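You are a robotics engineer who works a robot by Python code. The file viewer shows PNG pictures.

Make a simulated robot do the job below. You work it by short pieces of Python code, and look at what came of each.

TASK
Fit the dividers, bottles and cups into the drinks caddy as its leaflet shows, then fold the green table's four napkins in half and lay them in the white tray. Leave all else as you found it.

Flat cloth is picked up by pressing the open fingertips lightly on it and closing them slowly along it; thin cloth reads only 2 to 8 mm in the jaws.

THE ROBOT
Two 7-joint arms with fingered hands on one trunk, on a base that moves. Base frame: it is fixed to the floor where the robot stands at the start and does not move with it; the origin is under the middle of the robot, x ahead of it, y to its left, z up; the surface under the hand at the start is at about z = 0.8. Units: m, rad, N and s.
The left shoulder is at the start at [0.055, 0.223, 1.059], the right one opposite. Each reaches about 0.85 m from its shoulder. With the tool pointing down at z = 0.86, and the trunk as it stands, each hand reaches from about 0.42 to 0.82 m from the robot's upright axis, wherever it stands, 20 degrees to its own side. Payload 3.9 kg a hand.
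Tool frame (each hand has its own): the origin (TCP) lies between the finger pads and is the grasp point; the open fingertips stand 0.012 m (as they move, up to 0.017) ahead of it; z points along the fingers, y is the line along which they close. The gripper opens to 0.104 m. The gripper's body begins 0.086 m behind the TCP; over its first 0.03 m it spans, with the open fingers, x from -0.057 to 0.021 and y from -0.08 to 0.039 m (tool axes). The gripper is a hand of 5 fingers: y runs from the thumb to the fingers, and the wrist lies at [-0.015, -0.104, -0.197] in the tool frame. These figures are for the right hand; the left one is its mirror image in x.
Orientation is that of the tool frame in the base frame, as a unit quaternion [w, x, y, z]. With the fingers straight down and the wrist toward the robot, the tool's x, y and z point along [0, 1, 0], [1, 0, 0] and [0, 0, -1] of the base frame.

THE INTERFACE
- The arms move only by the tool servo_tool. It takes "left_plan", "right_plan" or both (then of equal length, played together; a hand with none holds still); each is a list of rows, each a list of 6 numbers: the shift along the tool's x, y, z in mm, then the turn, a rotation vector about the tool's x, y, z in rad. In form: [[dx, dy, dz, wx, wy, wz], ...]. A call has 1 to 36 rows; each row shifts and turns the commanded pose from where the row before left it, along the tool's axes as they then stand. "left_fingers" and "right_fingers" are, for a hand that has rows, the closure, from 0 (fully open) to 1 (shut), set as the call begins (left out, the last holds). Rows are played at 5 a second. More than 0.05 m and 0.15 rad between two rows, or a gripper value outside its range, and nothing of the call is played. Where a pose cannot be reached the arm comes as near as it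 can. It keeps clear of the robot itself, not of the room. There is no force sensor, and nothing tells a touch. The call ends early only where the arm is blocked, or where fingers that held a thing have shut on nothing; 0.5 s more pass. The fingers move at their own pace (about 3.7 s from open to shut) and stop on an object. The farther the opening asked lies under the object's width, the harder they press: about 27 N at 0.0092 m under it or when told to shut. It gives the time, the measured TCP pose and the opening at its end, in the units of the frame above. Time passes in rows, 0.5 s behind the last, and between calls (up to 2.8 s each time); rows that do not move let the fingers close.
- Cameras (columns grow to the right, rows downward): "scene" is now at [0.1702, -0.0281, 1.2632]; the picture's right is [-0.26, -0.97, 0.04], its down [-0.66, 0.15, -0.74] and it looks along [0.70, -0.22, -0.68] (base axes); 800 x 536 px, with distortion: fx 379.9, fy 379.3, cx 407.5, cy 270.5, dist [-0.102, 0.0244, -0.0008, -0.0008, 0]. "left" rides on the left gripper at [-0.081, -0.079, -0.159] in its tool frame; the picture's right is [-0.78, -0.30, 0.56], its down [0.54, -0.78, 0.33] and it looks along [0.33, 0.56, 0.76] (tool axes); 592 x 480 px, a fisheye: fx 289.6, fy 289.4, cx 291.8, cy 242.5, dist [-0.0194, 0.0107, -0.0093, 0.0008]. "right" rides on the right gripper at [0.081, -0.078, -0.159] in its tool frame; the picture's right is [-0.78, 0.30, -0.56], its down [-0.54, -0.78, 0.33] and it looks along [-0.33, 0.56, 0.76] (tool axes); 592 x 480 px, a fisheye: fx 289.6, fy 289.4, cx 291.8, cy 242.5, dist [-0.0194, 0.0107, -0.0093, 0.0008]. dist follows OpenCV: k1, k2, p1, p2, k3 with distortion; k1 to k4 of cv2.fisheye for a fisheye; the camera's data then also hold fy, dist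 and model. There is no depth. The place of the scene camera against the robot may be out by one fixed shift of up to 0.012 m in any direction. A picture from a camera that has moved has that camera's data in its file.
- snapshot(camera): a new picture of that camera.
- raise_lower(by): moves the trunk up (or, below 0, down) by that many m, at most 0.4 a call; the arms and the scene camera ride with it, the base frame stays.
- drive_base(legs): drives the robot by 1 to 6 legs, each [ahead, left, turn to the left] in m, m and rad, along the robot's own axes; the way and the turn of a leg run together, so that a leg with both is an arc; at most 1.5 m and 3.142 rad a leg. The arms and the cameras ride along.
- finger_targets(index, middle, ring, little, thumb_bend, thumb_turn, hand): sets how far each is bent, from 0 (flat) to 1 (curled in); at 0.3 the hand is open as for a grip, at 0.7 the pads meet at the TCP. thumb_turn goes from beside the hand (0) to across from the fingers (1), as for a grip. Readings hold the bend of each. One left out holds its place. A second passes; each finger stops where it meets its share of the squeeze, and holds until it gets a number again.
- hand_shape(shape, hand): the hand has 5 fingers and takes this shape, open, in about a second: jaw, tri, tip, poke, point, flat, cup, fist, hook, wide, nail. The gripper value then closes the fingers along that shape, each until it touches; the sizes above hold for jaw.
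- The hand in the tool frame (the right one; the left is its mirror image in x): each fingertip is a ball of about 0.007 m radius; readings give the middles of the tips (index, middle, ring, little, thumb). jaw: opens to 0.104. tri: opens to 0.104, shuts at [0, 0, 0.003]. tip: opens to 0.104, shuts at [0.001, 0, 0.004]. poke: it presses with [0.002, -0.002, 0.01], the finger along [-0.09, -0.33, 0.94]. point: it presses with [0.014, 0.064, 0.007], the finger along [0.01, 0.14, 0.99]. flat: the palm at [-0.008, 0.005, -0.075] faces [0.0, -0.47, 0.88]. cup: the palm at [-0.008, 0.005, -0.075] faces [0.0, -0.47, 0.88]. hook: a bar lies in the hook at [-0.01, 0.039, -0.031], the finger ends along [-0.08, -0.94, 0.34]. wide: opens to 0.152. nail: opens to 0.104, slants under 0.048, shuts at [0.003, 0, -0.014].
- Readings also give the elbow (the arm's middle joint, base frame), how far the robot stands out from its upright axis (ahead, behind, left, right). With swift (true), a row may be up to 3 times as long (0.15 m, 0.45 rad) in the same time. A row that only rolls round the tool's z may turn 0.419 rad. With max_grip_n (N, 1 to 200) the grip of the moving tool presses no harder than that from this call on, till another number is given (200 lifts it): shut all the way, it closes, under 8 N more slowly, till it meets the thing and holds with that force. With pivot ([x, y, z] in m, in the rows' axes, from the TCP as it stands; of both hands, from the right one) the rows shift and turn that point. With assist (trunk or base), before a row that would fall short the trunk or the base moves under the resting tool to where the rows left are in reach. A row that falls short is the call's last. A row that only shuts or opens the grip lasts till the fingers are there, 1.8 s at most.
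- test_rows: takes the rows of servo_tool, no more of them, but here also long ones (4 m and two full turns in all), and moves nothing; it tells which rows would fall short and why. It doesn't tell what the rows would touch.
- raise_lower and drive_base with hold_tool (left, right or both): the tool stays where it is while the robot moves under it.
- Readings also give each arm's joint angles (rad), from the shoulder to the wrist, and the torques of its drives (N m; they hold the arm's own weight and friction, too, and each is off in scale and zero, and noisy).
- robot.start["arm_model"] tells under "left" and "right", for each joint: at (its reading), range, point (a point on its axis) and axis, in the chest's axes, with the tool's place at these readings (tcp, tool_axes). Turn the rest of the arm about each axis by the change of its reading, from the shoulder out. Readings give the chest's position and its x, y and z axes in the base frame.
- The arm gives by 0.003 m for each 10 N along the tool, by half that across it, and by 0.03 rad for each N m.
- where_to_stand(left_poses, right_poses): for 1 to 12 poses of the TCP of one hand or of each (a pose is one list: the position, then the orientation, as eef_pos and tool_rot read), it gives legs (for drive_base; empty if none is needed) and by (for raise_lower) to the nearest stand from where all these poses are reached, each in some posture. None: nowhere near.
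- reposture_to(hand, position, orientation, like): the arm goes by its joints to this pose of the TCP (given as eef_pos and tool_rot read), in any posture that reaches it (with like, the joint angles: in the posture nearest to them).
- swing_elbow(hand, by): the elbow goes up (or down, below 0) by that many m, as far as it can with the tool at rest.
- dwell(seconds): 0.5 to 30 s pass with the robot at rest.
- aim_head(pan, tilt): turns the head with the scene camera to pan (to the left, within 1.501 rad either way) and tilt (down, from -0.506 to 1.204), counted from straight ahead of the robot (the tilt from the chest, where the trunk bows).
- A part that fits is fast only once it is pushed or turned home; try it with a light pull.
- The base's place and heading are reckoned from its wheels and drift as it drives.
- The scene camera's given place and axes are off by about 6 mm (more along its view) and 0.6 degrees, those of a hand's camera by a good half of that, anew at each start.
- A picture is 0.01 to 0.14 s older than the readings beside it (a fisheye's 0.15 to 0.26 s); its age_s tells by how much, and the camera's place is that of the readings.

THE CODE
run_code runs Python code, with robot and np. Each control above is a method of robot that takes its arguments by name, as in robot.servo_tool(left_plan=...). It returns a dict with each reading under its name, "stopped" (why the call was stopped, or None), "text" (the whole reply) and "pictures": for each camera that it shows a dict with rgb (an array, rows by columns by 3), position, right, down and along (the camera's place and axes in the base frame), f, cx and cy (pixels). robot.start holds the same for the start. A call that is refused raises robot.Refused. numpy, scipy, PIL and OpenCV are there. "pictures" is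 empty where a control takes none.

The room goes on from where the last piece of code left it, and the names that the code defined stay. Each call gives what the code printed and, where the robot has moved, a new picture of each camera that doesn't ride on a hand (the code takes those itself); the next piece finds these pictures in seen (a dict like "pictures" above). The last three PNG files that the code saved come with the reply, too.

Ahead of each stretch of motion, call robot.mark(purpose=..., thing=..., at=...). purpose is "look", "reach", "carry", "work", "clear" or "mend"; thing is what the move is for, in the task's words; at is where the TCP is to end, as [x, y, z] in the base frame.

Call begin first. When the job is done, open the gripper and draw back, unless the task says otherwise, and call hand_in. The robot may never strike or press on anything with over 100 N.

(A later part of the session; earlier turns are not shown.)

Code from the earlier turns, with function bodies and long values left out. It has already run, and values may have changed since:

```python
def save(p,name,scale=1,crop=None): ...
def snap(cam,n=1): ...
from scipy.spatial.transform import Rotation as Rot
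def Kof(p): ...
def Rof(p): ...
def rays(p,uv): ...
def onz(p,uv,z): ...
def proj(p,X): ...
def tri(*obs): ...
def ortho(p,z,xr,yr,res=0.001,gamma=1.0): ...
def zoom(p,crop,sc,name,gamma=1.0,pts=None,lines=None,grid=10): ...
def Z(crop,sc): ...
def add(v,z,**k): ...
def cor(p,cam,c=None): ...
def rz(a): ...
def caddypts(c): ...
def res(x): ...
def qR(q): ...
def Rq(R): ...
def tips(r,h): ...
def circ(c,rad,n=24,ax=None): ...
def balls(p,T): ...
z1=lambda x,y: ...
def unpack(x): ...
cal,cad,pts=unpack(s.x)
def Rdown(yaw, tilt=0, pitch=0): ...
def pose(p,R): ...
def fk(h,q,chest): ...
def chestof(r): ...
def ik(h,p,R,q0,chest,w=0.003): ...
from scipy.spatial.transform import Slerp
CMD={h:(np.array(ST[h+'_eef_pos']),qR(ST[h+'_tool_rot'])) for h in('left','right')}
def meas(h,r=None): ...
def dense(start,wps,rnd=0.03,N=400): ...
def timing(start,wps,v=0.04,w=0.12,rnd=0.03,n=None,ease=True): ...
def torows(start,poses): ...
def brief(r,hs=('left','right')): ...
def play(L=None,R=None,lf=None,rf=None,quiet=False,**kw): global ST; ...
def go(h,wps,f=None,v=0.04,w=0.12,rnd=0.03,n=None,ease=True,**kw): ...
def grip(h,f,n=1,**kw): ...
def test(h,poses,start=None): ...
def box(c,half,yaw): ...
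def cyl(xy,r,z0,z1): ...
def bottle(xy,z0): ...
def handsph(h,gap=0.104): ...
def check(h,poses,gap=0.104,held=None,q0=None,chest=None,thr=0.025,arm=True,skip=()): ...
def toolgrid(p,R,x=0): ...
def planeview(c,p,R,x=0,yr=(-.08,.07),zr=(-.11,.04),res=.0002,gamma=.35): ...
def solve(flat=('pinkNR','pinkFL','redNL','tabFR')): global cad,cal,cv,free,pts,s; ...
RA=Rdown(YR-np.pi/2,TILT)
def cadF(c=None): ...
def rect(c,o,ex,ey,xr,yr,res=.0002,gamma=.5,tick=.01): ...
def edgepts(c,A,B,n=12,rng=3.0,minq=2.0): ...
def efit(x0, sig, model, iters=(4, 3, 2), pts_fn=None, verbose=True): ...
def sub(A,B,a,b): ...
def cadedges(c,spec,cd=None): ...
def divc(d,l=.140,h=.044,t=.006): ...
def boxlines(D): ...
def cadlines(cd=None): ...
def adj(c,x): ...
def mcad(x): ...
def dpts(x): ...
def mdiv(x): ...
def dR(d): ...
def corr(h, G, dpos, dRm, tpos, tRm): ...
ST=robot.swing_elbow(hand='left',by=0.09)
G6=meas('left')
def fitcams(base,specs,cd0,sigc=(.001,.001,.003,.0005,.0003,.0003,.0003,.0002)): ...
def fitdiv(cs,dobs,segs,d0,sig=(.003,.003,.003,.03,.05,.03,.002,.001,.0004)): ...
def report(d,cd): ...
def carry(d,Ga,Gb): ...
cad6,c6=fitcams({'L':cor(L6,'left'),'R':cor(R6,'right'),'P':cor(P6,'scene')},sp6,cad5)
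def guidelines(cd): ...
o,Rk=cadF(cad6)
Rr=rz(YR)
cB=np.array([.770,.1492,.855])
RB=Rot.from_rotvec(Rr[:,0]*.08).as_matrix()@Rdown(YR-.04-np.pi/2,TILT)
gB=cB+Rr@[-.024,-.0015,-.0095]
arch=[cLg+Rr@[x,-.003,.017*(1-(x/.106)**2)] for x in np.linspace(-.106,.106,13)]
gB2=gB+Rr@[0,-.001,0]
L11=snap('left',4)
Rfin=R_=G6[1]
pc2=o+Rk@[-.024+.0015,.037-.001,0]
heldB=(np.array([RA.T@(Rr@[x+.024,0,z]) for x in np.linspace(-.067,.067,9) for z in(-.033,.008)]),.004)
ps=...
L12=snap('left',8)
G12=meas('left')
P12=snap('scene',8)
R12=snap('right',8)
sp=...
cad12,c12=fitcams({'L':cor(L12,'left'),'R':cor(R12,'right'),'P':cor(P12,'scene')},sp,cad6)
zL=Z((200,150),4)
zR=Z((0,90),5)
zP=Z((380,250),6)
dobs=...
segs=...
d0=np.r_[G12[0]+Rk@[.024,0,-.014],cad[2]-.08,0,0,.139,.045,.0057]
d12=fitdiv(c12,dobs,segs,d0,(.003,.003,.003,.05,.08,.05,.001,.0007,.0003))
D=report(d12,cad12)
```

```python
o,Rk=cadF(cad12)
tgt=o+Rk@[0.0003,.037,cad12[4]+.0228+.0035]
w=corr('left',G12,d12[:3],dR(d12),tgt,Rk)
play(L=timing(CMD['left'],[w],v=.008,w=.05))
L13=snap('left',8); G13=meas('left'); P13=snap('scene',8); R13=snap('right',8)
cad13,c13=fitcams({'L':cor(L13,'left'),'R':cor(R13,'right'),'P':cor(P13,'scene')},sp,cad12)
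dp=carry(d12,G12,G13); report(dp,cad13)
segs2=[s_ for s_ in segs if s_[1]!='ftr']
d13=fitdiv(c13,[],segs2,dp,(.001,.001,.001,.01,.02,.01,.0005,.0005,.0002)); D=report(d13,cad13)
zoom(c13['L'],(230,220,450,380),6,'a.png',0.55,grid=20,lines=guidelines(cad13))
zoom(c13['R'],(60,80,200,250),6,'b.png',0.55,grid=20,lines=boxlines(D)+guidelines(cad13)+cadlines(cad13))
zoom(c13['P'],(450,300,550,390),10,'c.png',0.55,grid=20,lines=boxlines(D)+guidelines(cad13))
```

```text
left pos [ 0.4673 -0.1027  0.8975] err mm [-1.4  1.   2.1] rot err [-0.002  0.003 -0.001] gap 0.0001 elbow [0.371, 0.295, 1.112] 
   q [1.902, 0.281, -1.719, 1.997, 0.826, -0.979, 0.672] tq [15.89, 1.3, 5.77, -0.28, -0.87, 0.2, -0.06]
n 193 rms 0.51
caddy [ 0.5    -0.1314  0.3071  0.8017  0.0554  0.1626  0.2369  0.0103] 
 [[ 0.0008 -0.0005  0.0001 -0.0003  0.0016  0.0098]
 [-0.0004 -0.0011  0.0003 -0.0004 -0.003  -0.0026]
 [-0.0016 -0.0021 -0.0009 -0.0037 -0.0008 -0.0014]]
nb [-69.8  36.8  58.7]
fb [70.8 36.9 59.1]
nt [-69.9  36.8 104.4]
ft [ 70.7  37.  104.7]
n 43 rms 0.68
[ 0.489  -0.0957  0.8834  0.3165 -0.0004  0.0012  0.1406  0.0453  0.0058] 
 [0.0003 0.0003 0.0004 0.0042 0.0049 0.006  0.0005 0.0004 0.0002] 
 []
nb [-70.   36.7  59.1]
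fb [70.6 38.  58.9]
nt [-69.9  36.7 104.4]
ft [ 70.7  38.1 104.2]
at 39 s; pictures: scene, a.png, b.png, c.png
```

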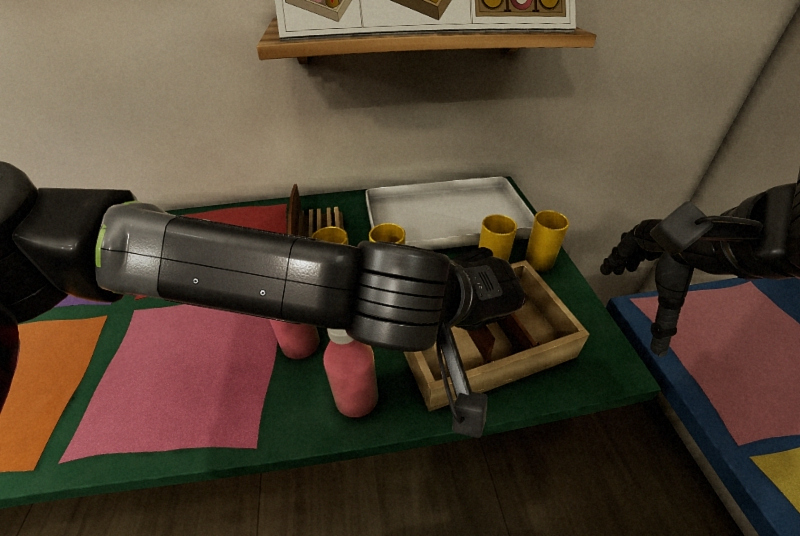

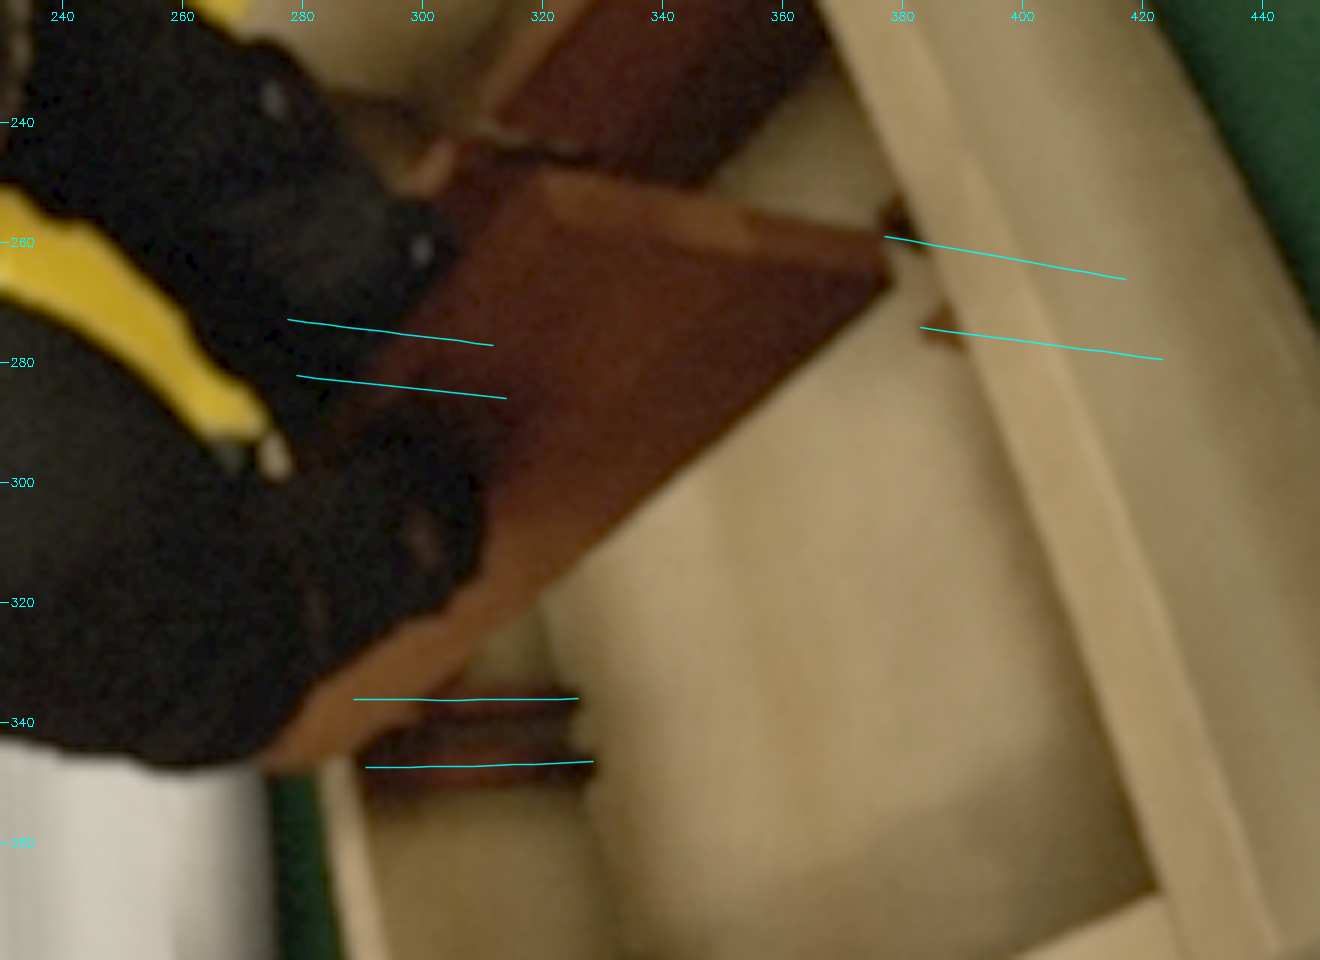

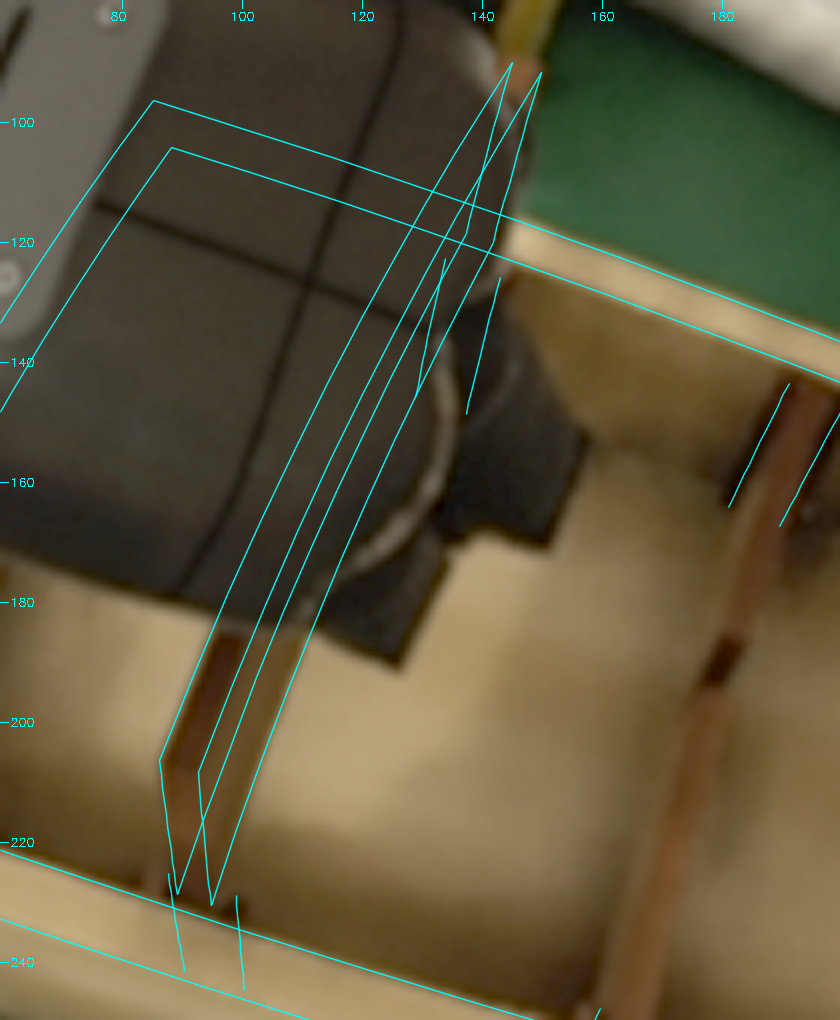

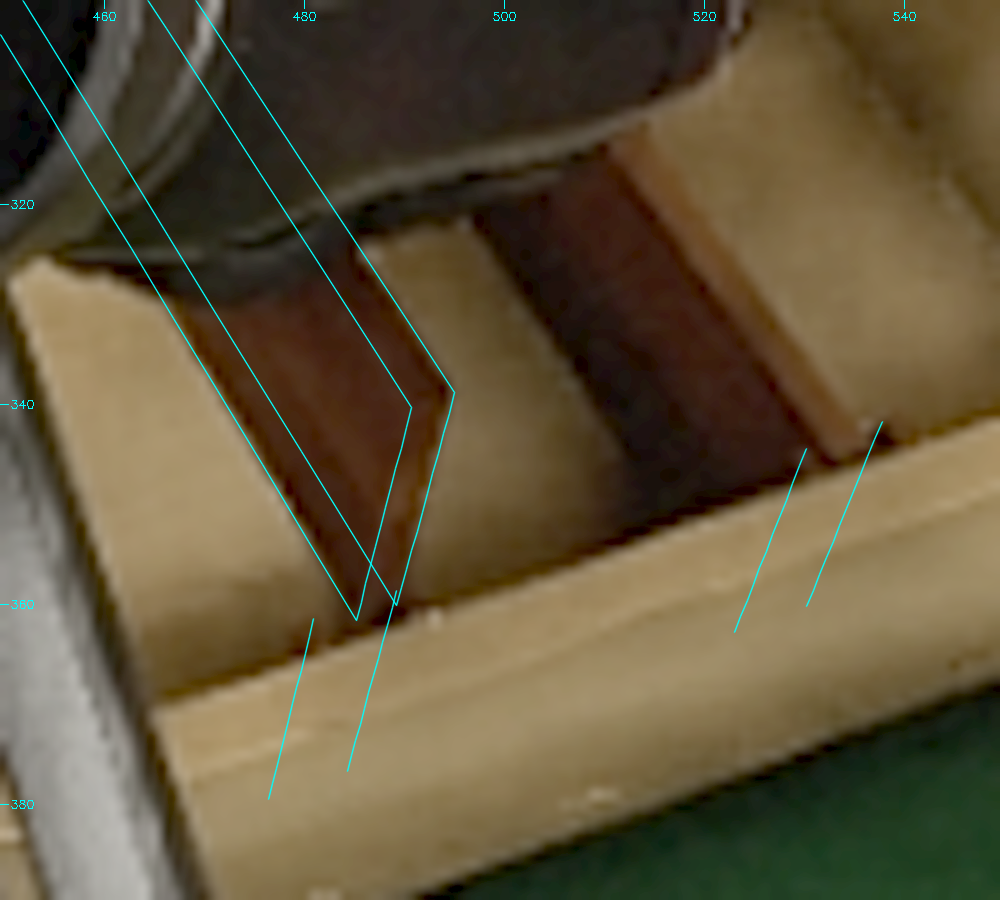

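```python
p1,R=CMD['left']; p1=p1+Rk@[-.0002,0,0]
check('left',[(p1-[0,0,.052],R)],.006)
robot.mark(purpose='work',thing='second short divider',at=[float(x) for x in p1-[0,0,.05]])
play(L=[(p1-[0,0,z],R) for z in(.003,.007,.011,.015,.018)])
e=meas('left')[0][2]-CMD['left'][0][2]
Lq=snap('left',3); zoom(cor(Lq,'left'),(230,220,450,380),4,'a.png',0.55,grid=20)
if e<.0032:
    play(L=[(p1-[0,0,z],R) for z in(.024,.032,.040,.046,.050,.052,.053)])
L14=snap('left',4); R14=snap('right',4)
zoom(cor(L14,'left'),(200,150,480,420),4,'b.png',0.55,grid=20)
zoom(cor(R14,'right'),(0,90,270,310),4,'c.png',0.55,grid=20)
```

```text
left 1 rows; close: {('caddy', 'fing'): (-0.0275, 0), ('caddy', 'thumb'): (-0.0266, 0)} ik err 0.0000 q [ 1.78  0.26 -1.78  1.97  0.66 -0.96  0.72] elbow [0.3757 0.2883 1.0727]
left pos [ 0.465  -0.1039  0.8799] err mm [-3.5 -0.2  2.5] rot err [ 0.002 -0.001 -0.006] gap 0.0004 elbow [0.372, 0.292, 1.102] 
   q [1.871, 0.271, -1.751, 1.997, 0.77, -0.97, 0.695] tq [15.45, 1.38, 4.44, -2.11, -1.12, -0.45, -0.12]
left pos [ 0.4655 -0.104   0.8559] err mm [-3.  -0.3 13.5] rot err [-0.006 -0.013  0.001] gap 0.0 elbow [0.375, 0.29, 1.08] 
   q [1.801, 0.265, -1.772, 1.991, 0.667, -0.976, 0.726] tq [8.22, -0.86, -2.24, -0.57, 0.78, -0.39, -0.09]
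at 42 s; pictures: scene, a.png, b.png, c.png
```

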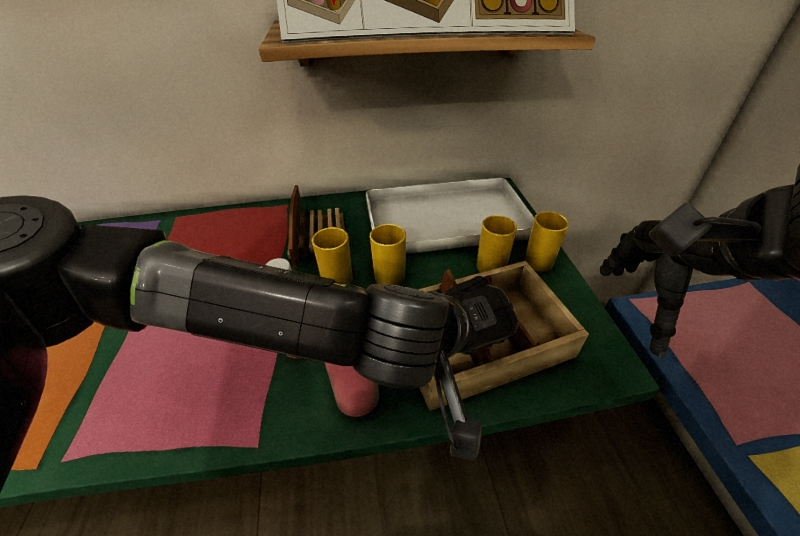

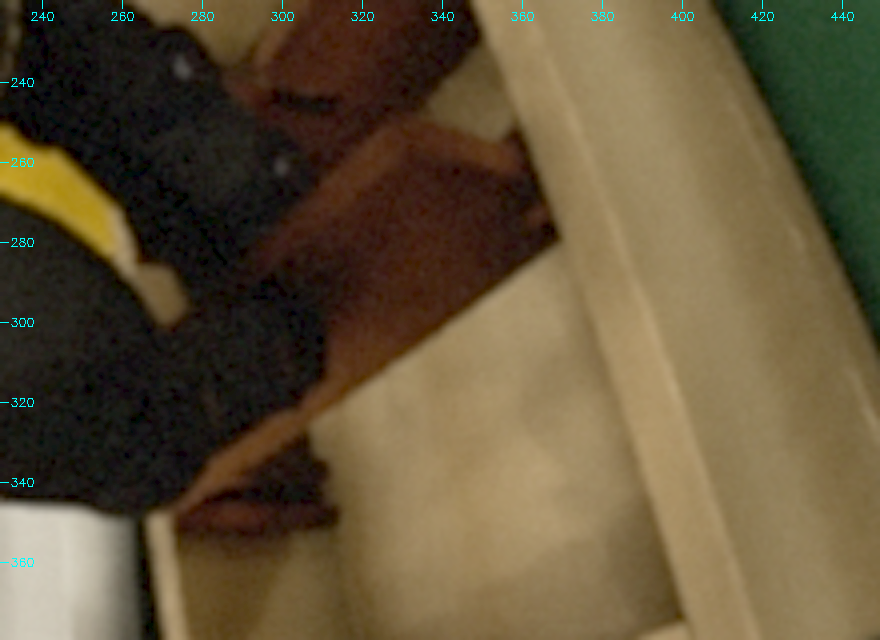

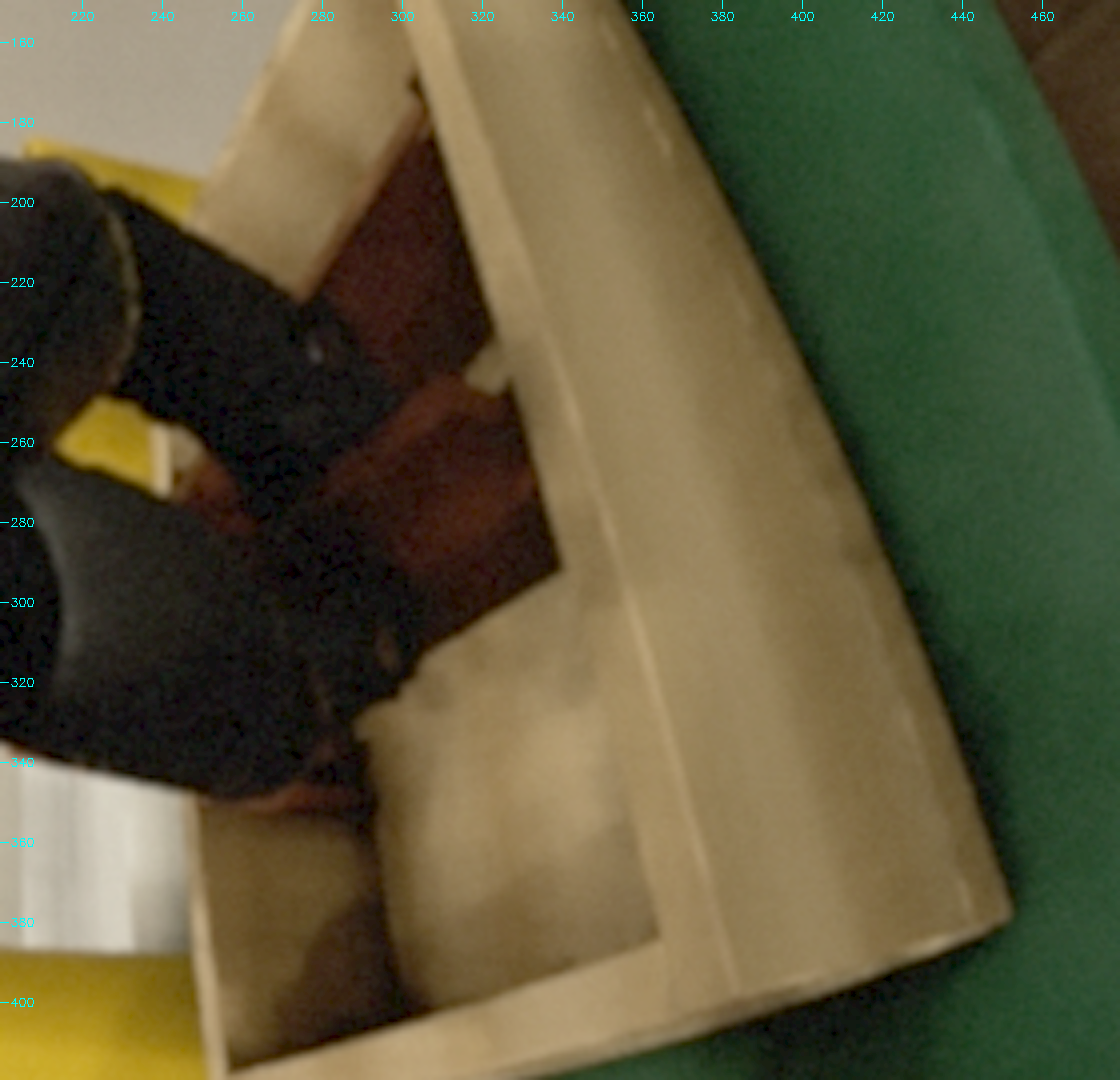

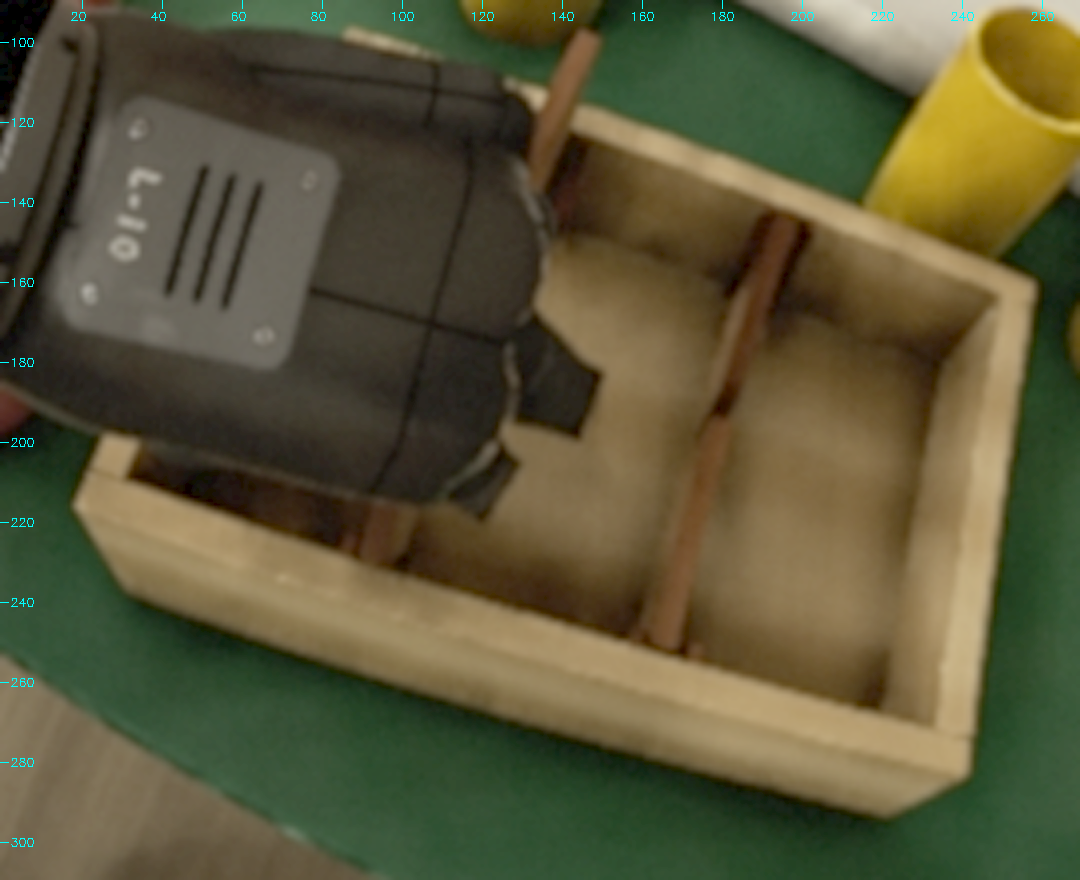

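```python
robot.mark(purpose='mend',thing='second short divider',at=[float(x) for x in p1-[0,0,.040]])
play(L=[(p1-[0,0,z],R) for z in(.046,.041,.040)])
print(ST['left_fingertips'])
L15=snap('left',8); G15=meas('left'); P15=snap('scene',8); R15=snap('right',8)
zoom(cor(L15,'left'),(180,150,460,420),5,'a.png',0.45,grid=20)
zoom(cor(R15,'right'),(40,80,220,260),7,'b.png',0.55,grid=20)
zoom(cor(P15,'scene'),(400,250,560,400),8,'c.png',0.55)
```

```text
left pos [ 0.468  -0.1033  0.8565] err mm [-0.5  0.4  1.1] rot err [ 0.    -0.001 -0.   ] gap 0.0 elbow [0.375, 0.291, 1.083] 
   q [1.81, 0.269, -1.768, 1.99, 0.695, -0.976, 0.71] tq [16.58, 0.58, 6.17, 1.56, -0.57, 0.23, -0.15]
[[-0.0121, 0.0049, 0.0051], [0.0074, 0.008, 0.0035], [0.0254, -0.004, -0.0652], [0.0366, -0.0064, -0.0713], [0.0054, -0.0062, 0.0024]]
at 43 s; pictures: scene, a.png, b.png, c.png
```

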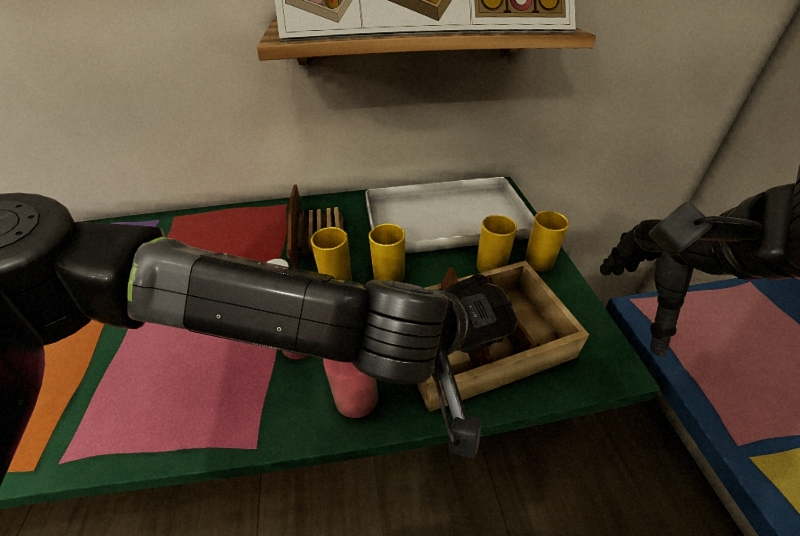

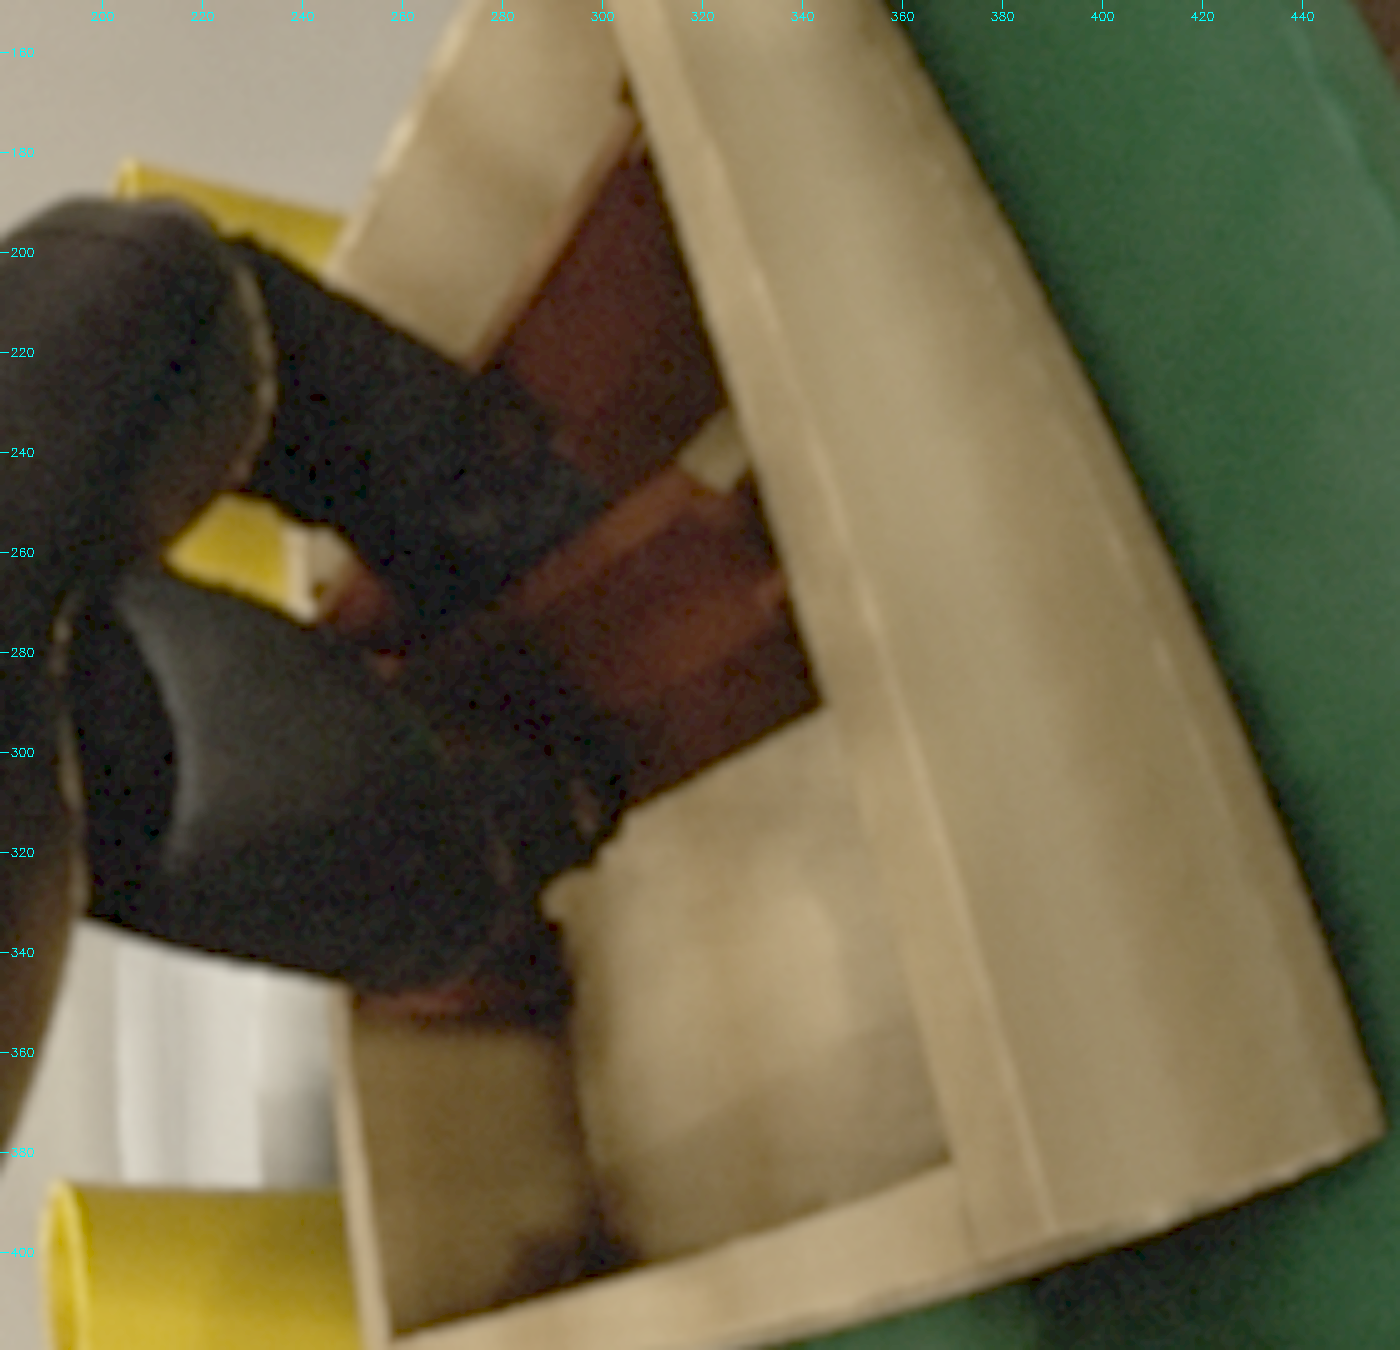

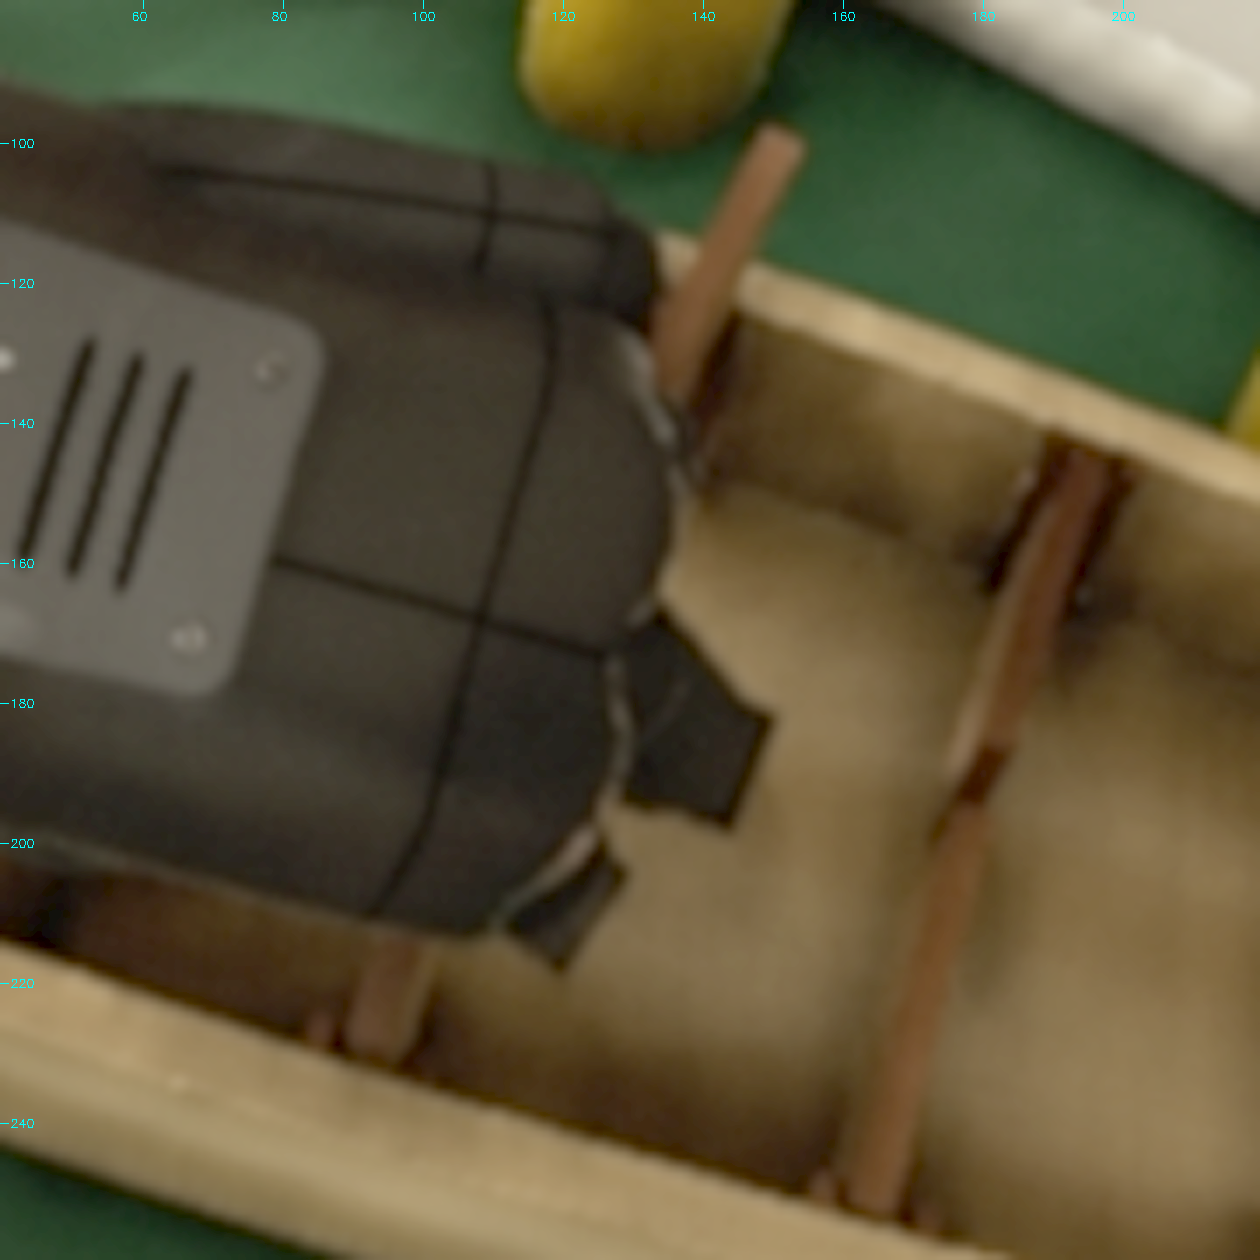

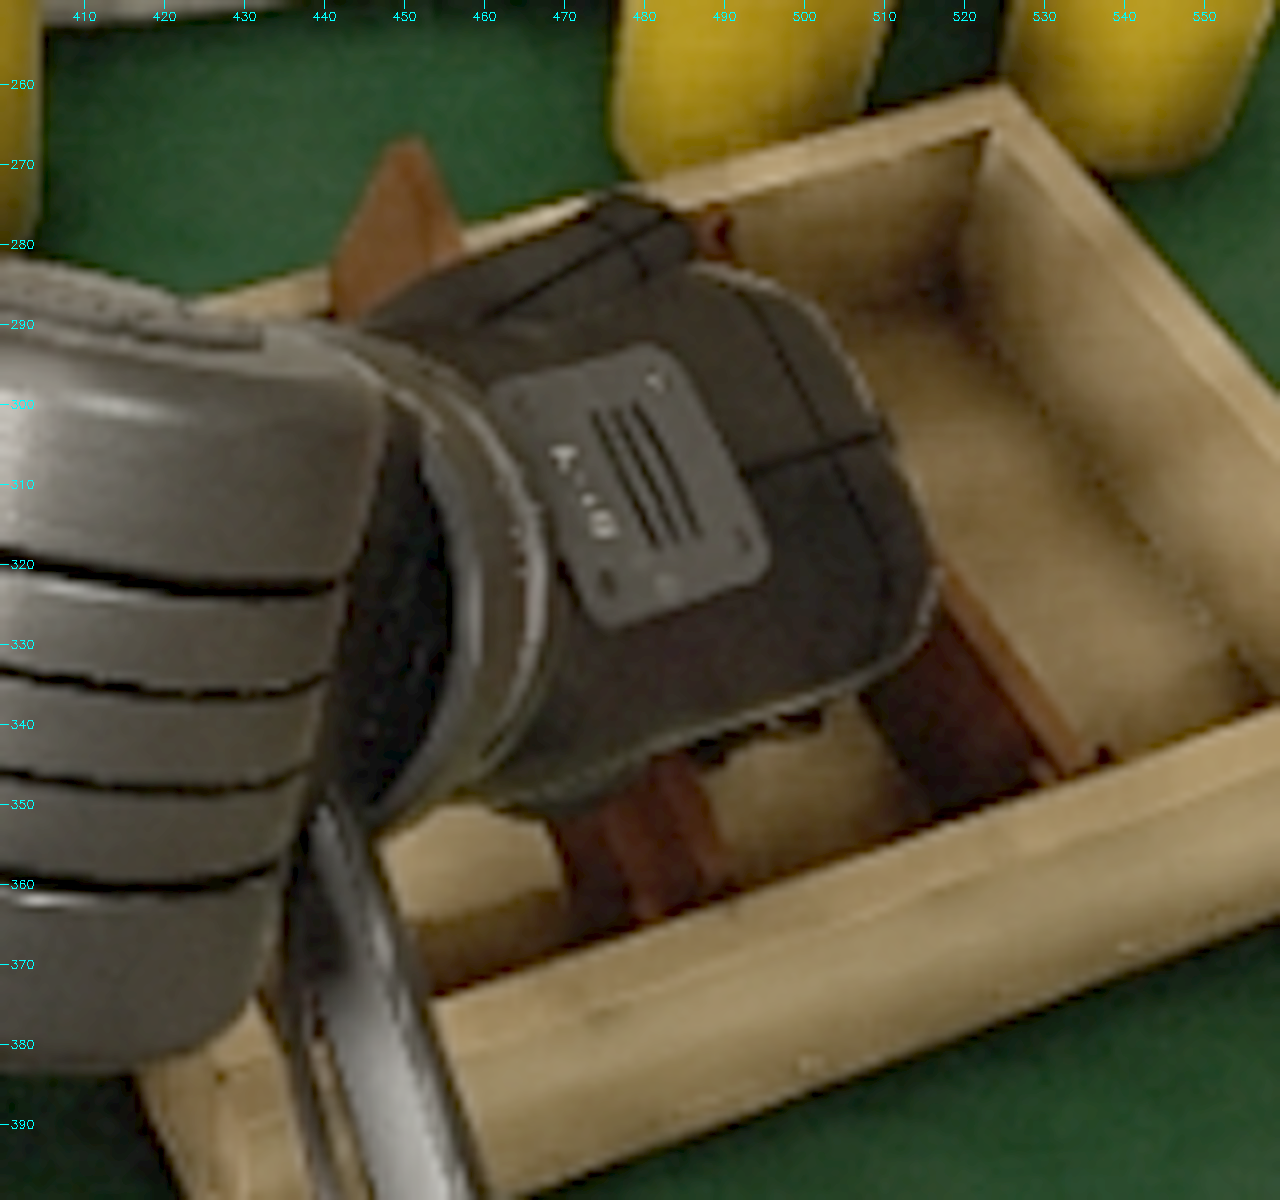

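```python
sp15={'L':[('oNR','oNL',.1,.97,12),('iNR','iNL',.03,.7,12),('oNR','oFR',.1,.7,8),('bNR','bNL',.1,.95,12),('iNL','iFL',.05,.95,10),('oFR','oFL',.75,.8,2)],
'R':[('iNR','iNL',.03,.97,16),('oNR','oFR',.03,.97,10),('iNR','iFR',.03,.97,10),('bNR','bNL',.05,.95,10),('oFR','oFL',.03,.55,8),('iFR','iFL',.03,.55,8)],
'P':[('iNR','iNL',.03,.8,14),('oNR','oFR',.03,.97,10),('iNR','iFR',.03,.97,10),('bNR','bNL',.05,.7,8),('oFR','oFL',.03,.3,5)]}
cad15,c15=fitcams({'L':cor(L15,'left'),'R':cor(R15,'right'),'P':cor(P15,'scene')},sp15,cad12)
zL=Z((180,150),5);zR=Z((40,80),7);zP=Z((400,250),8)
dobs=[('L','ntr',zL(676,463)),('R','ftl',zR(768,123)),('R','ftr',zR(805,143)),('R','ntl',zR(345,1048)),('R','ntr',zR(400,1066)),('P','ftl',zP(392,140)),('P','ftr',zP(420,138)),('P','fbl',zP(331,272))]
segs=[('L','nbl','fbl',.15,.35,6),('R','ftl','ntl',.02,.12,4),('R','ftr','ntr',.02,.12,4),('P','ftl','fbl',.1,.8,4)]
o,Rk=cadF(cad15)
d0=np.r_[o+Rk@[.003,.037,.056],cad[2],0,-.3,.139,.045,.0057]
d15=fitdiv(c15,dobs,segs,d0,(.005,.003,.005,.03,.08,.1,.001,.0007,.0003)); D=report(d15,cad15)
print('tcp in divider frame',dR(d15).T@(G15[0]-d15[:3]),'before',dR(d13).T@(G13[0]-d13[:3]))
print([np.round(dR(d15).T@(t-d15[:3]),4) for t in tips(ST,'left')[[0,1,4]]])
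zoom(c15['L'],(180,150,460,420),4,'a.png',0.45,grid=20,lines=boxlines(D)+guidelines(cad15))
```

```text
n 162 rms 0.47
caddy [ 0.5    -0.1315  0.3034  0.8018  0.0552  0.1626  0.237   0.0103] 
 [[ 0.0007 -0.0003  0.     -0.0015  0.002   0.0008]
 [-0.0004 -0.0006  0.0005 -0.0007 -0.0037  0.0003]
 [-0.0015 -0.0018 -0.0005 -0.0028  0.0002  0.0018]]
n 34 rms 0.67
[ 0.4916 -0.0978  0.8649  0.2794  0.1318 -0.2558  0.1404  0.045   0.0063] 
 [0.0005 0.0002 0.0006 0.0043 0.0133 0.0078 0.0006 0.0006 0.0002] 
 [ 0.4 -0.3  0.2  0.1  0.1 -0.2  0.6 -2.  -1.1 -2.2  0.   0.1  0.4 -0.2 -0.9  0.5]
nb [-60.1  40.2  23.8]
fb [75.7 34.6 59.3]
nt [-71.6  34.7  67. ]
ft [ 64.2  29.  102.4]
tcp in divider frame [-0.0255  0.0006 -0.0021] before [-0.0228  0.0001  0.0141]
[array([-0.0356, -0.0071, -0.0081]), array([-0.0167, -0.0068, -0.0021]), array([-0.0204,  0.0068, -0.0049])]
at 43 s; pictures: a.png
```

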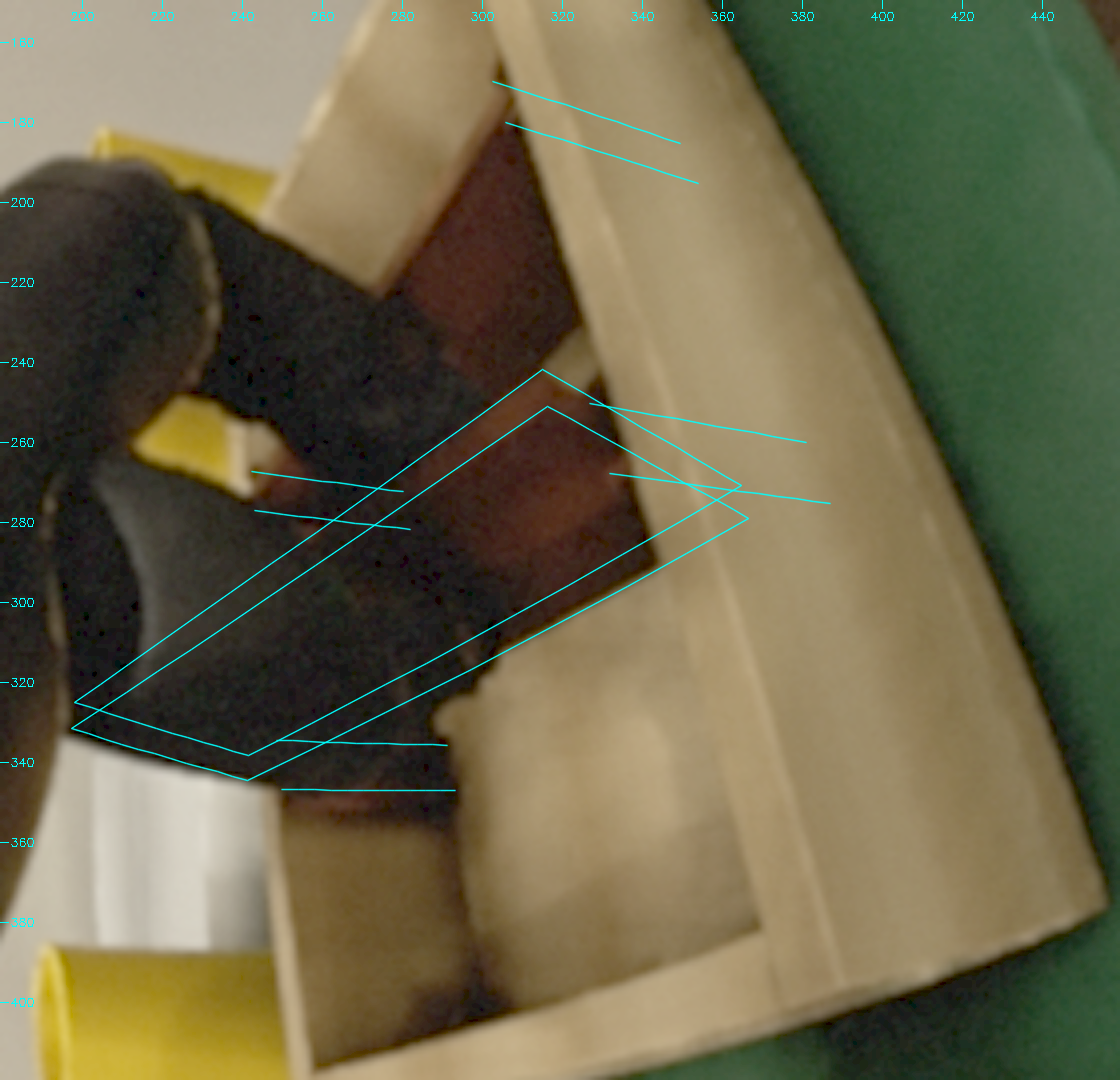

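```python
tgt=o+Rk@[-.001,.037,cad15[4]+.0225+.006]
Rt=Rk@Rot.from_rotvec([.04,0,0]).as_matrix()
w=corr('left',G15,d15[:3],dR(d15),tgt,Rt)
Rm=Slerp([0,1],Rot.from_matrix([dR(d15),Rt]))(.5).as_matrix()
wm=corr('left',G15,d15[:3],dR(d15),o+Rk@[.003,.036,.080],Rm)
ps=timing(CMD['left'],[wm,w],v=.01,w=.06,rnd=.01)
check('left',ps,.006,skip=('caddy',)); check('left',[(w[0]-[0,0,z],w[1]) for z in(.035,)],.006,skip=('caddy',),thr=.04)
play(L=ps); robot.dwell(seconds=.5) if False else None
L16=snap('left',8); G16=meas('left'); P16=snap('scene',8); R16=snap('right',8)
zoom(cor(L16,'left'),(200,150,500,450),4,'a.png',0.5,grid=20)
zoom(cor(R16,'right'),(40,70,220,260),7,'b.png',0.55,grid=20)
zoom(cor(P16,'scene'),(400,250,560,400),8,'c.png',0.55)
```

```text
left 7 rows; close: {} ik err 0.0000 q [ 1.81  0.36 -1.68  1.94  0.95 -0.82  0.67] elbow [0.3678 0.3178 1.084 ]
left 1 rows; close: {('table', 'fing'): (0.0343, 0), ('table', 'thumb'): (0.0323, 0), ('b2', 'wrist'): (0.0079, 0), ('b2', 'palm'): (0.0312, 0), ('b2', 'arm'): (0.022, 0)} ik err 0.0000 q [ 1.74  0.35 -1.72  1.94  0.84 -0.79  0.71] elbow [0.3692 0.3164 1.0614]
left pos [ 0.4625 -0.1031  0.884 ] err mm [-1.4  0.9  1.8] rot err [-0.004 -0.    -0.005] gap 0.0003 elbow [0.367, 0.321, 1.088] 
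   q [1.834, 0.363, -1.688, 1.958, 0.96, -0.81, 0.681] tq [15.91, 0.61, 5.8, -0.47, -0.68, 0.62, -0.19]
at 45 s; pictures: scene, a.png, b.png, c.png
```

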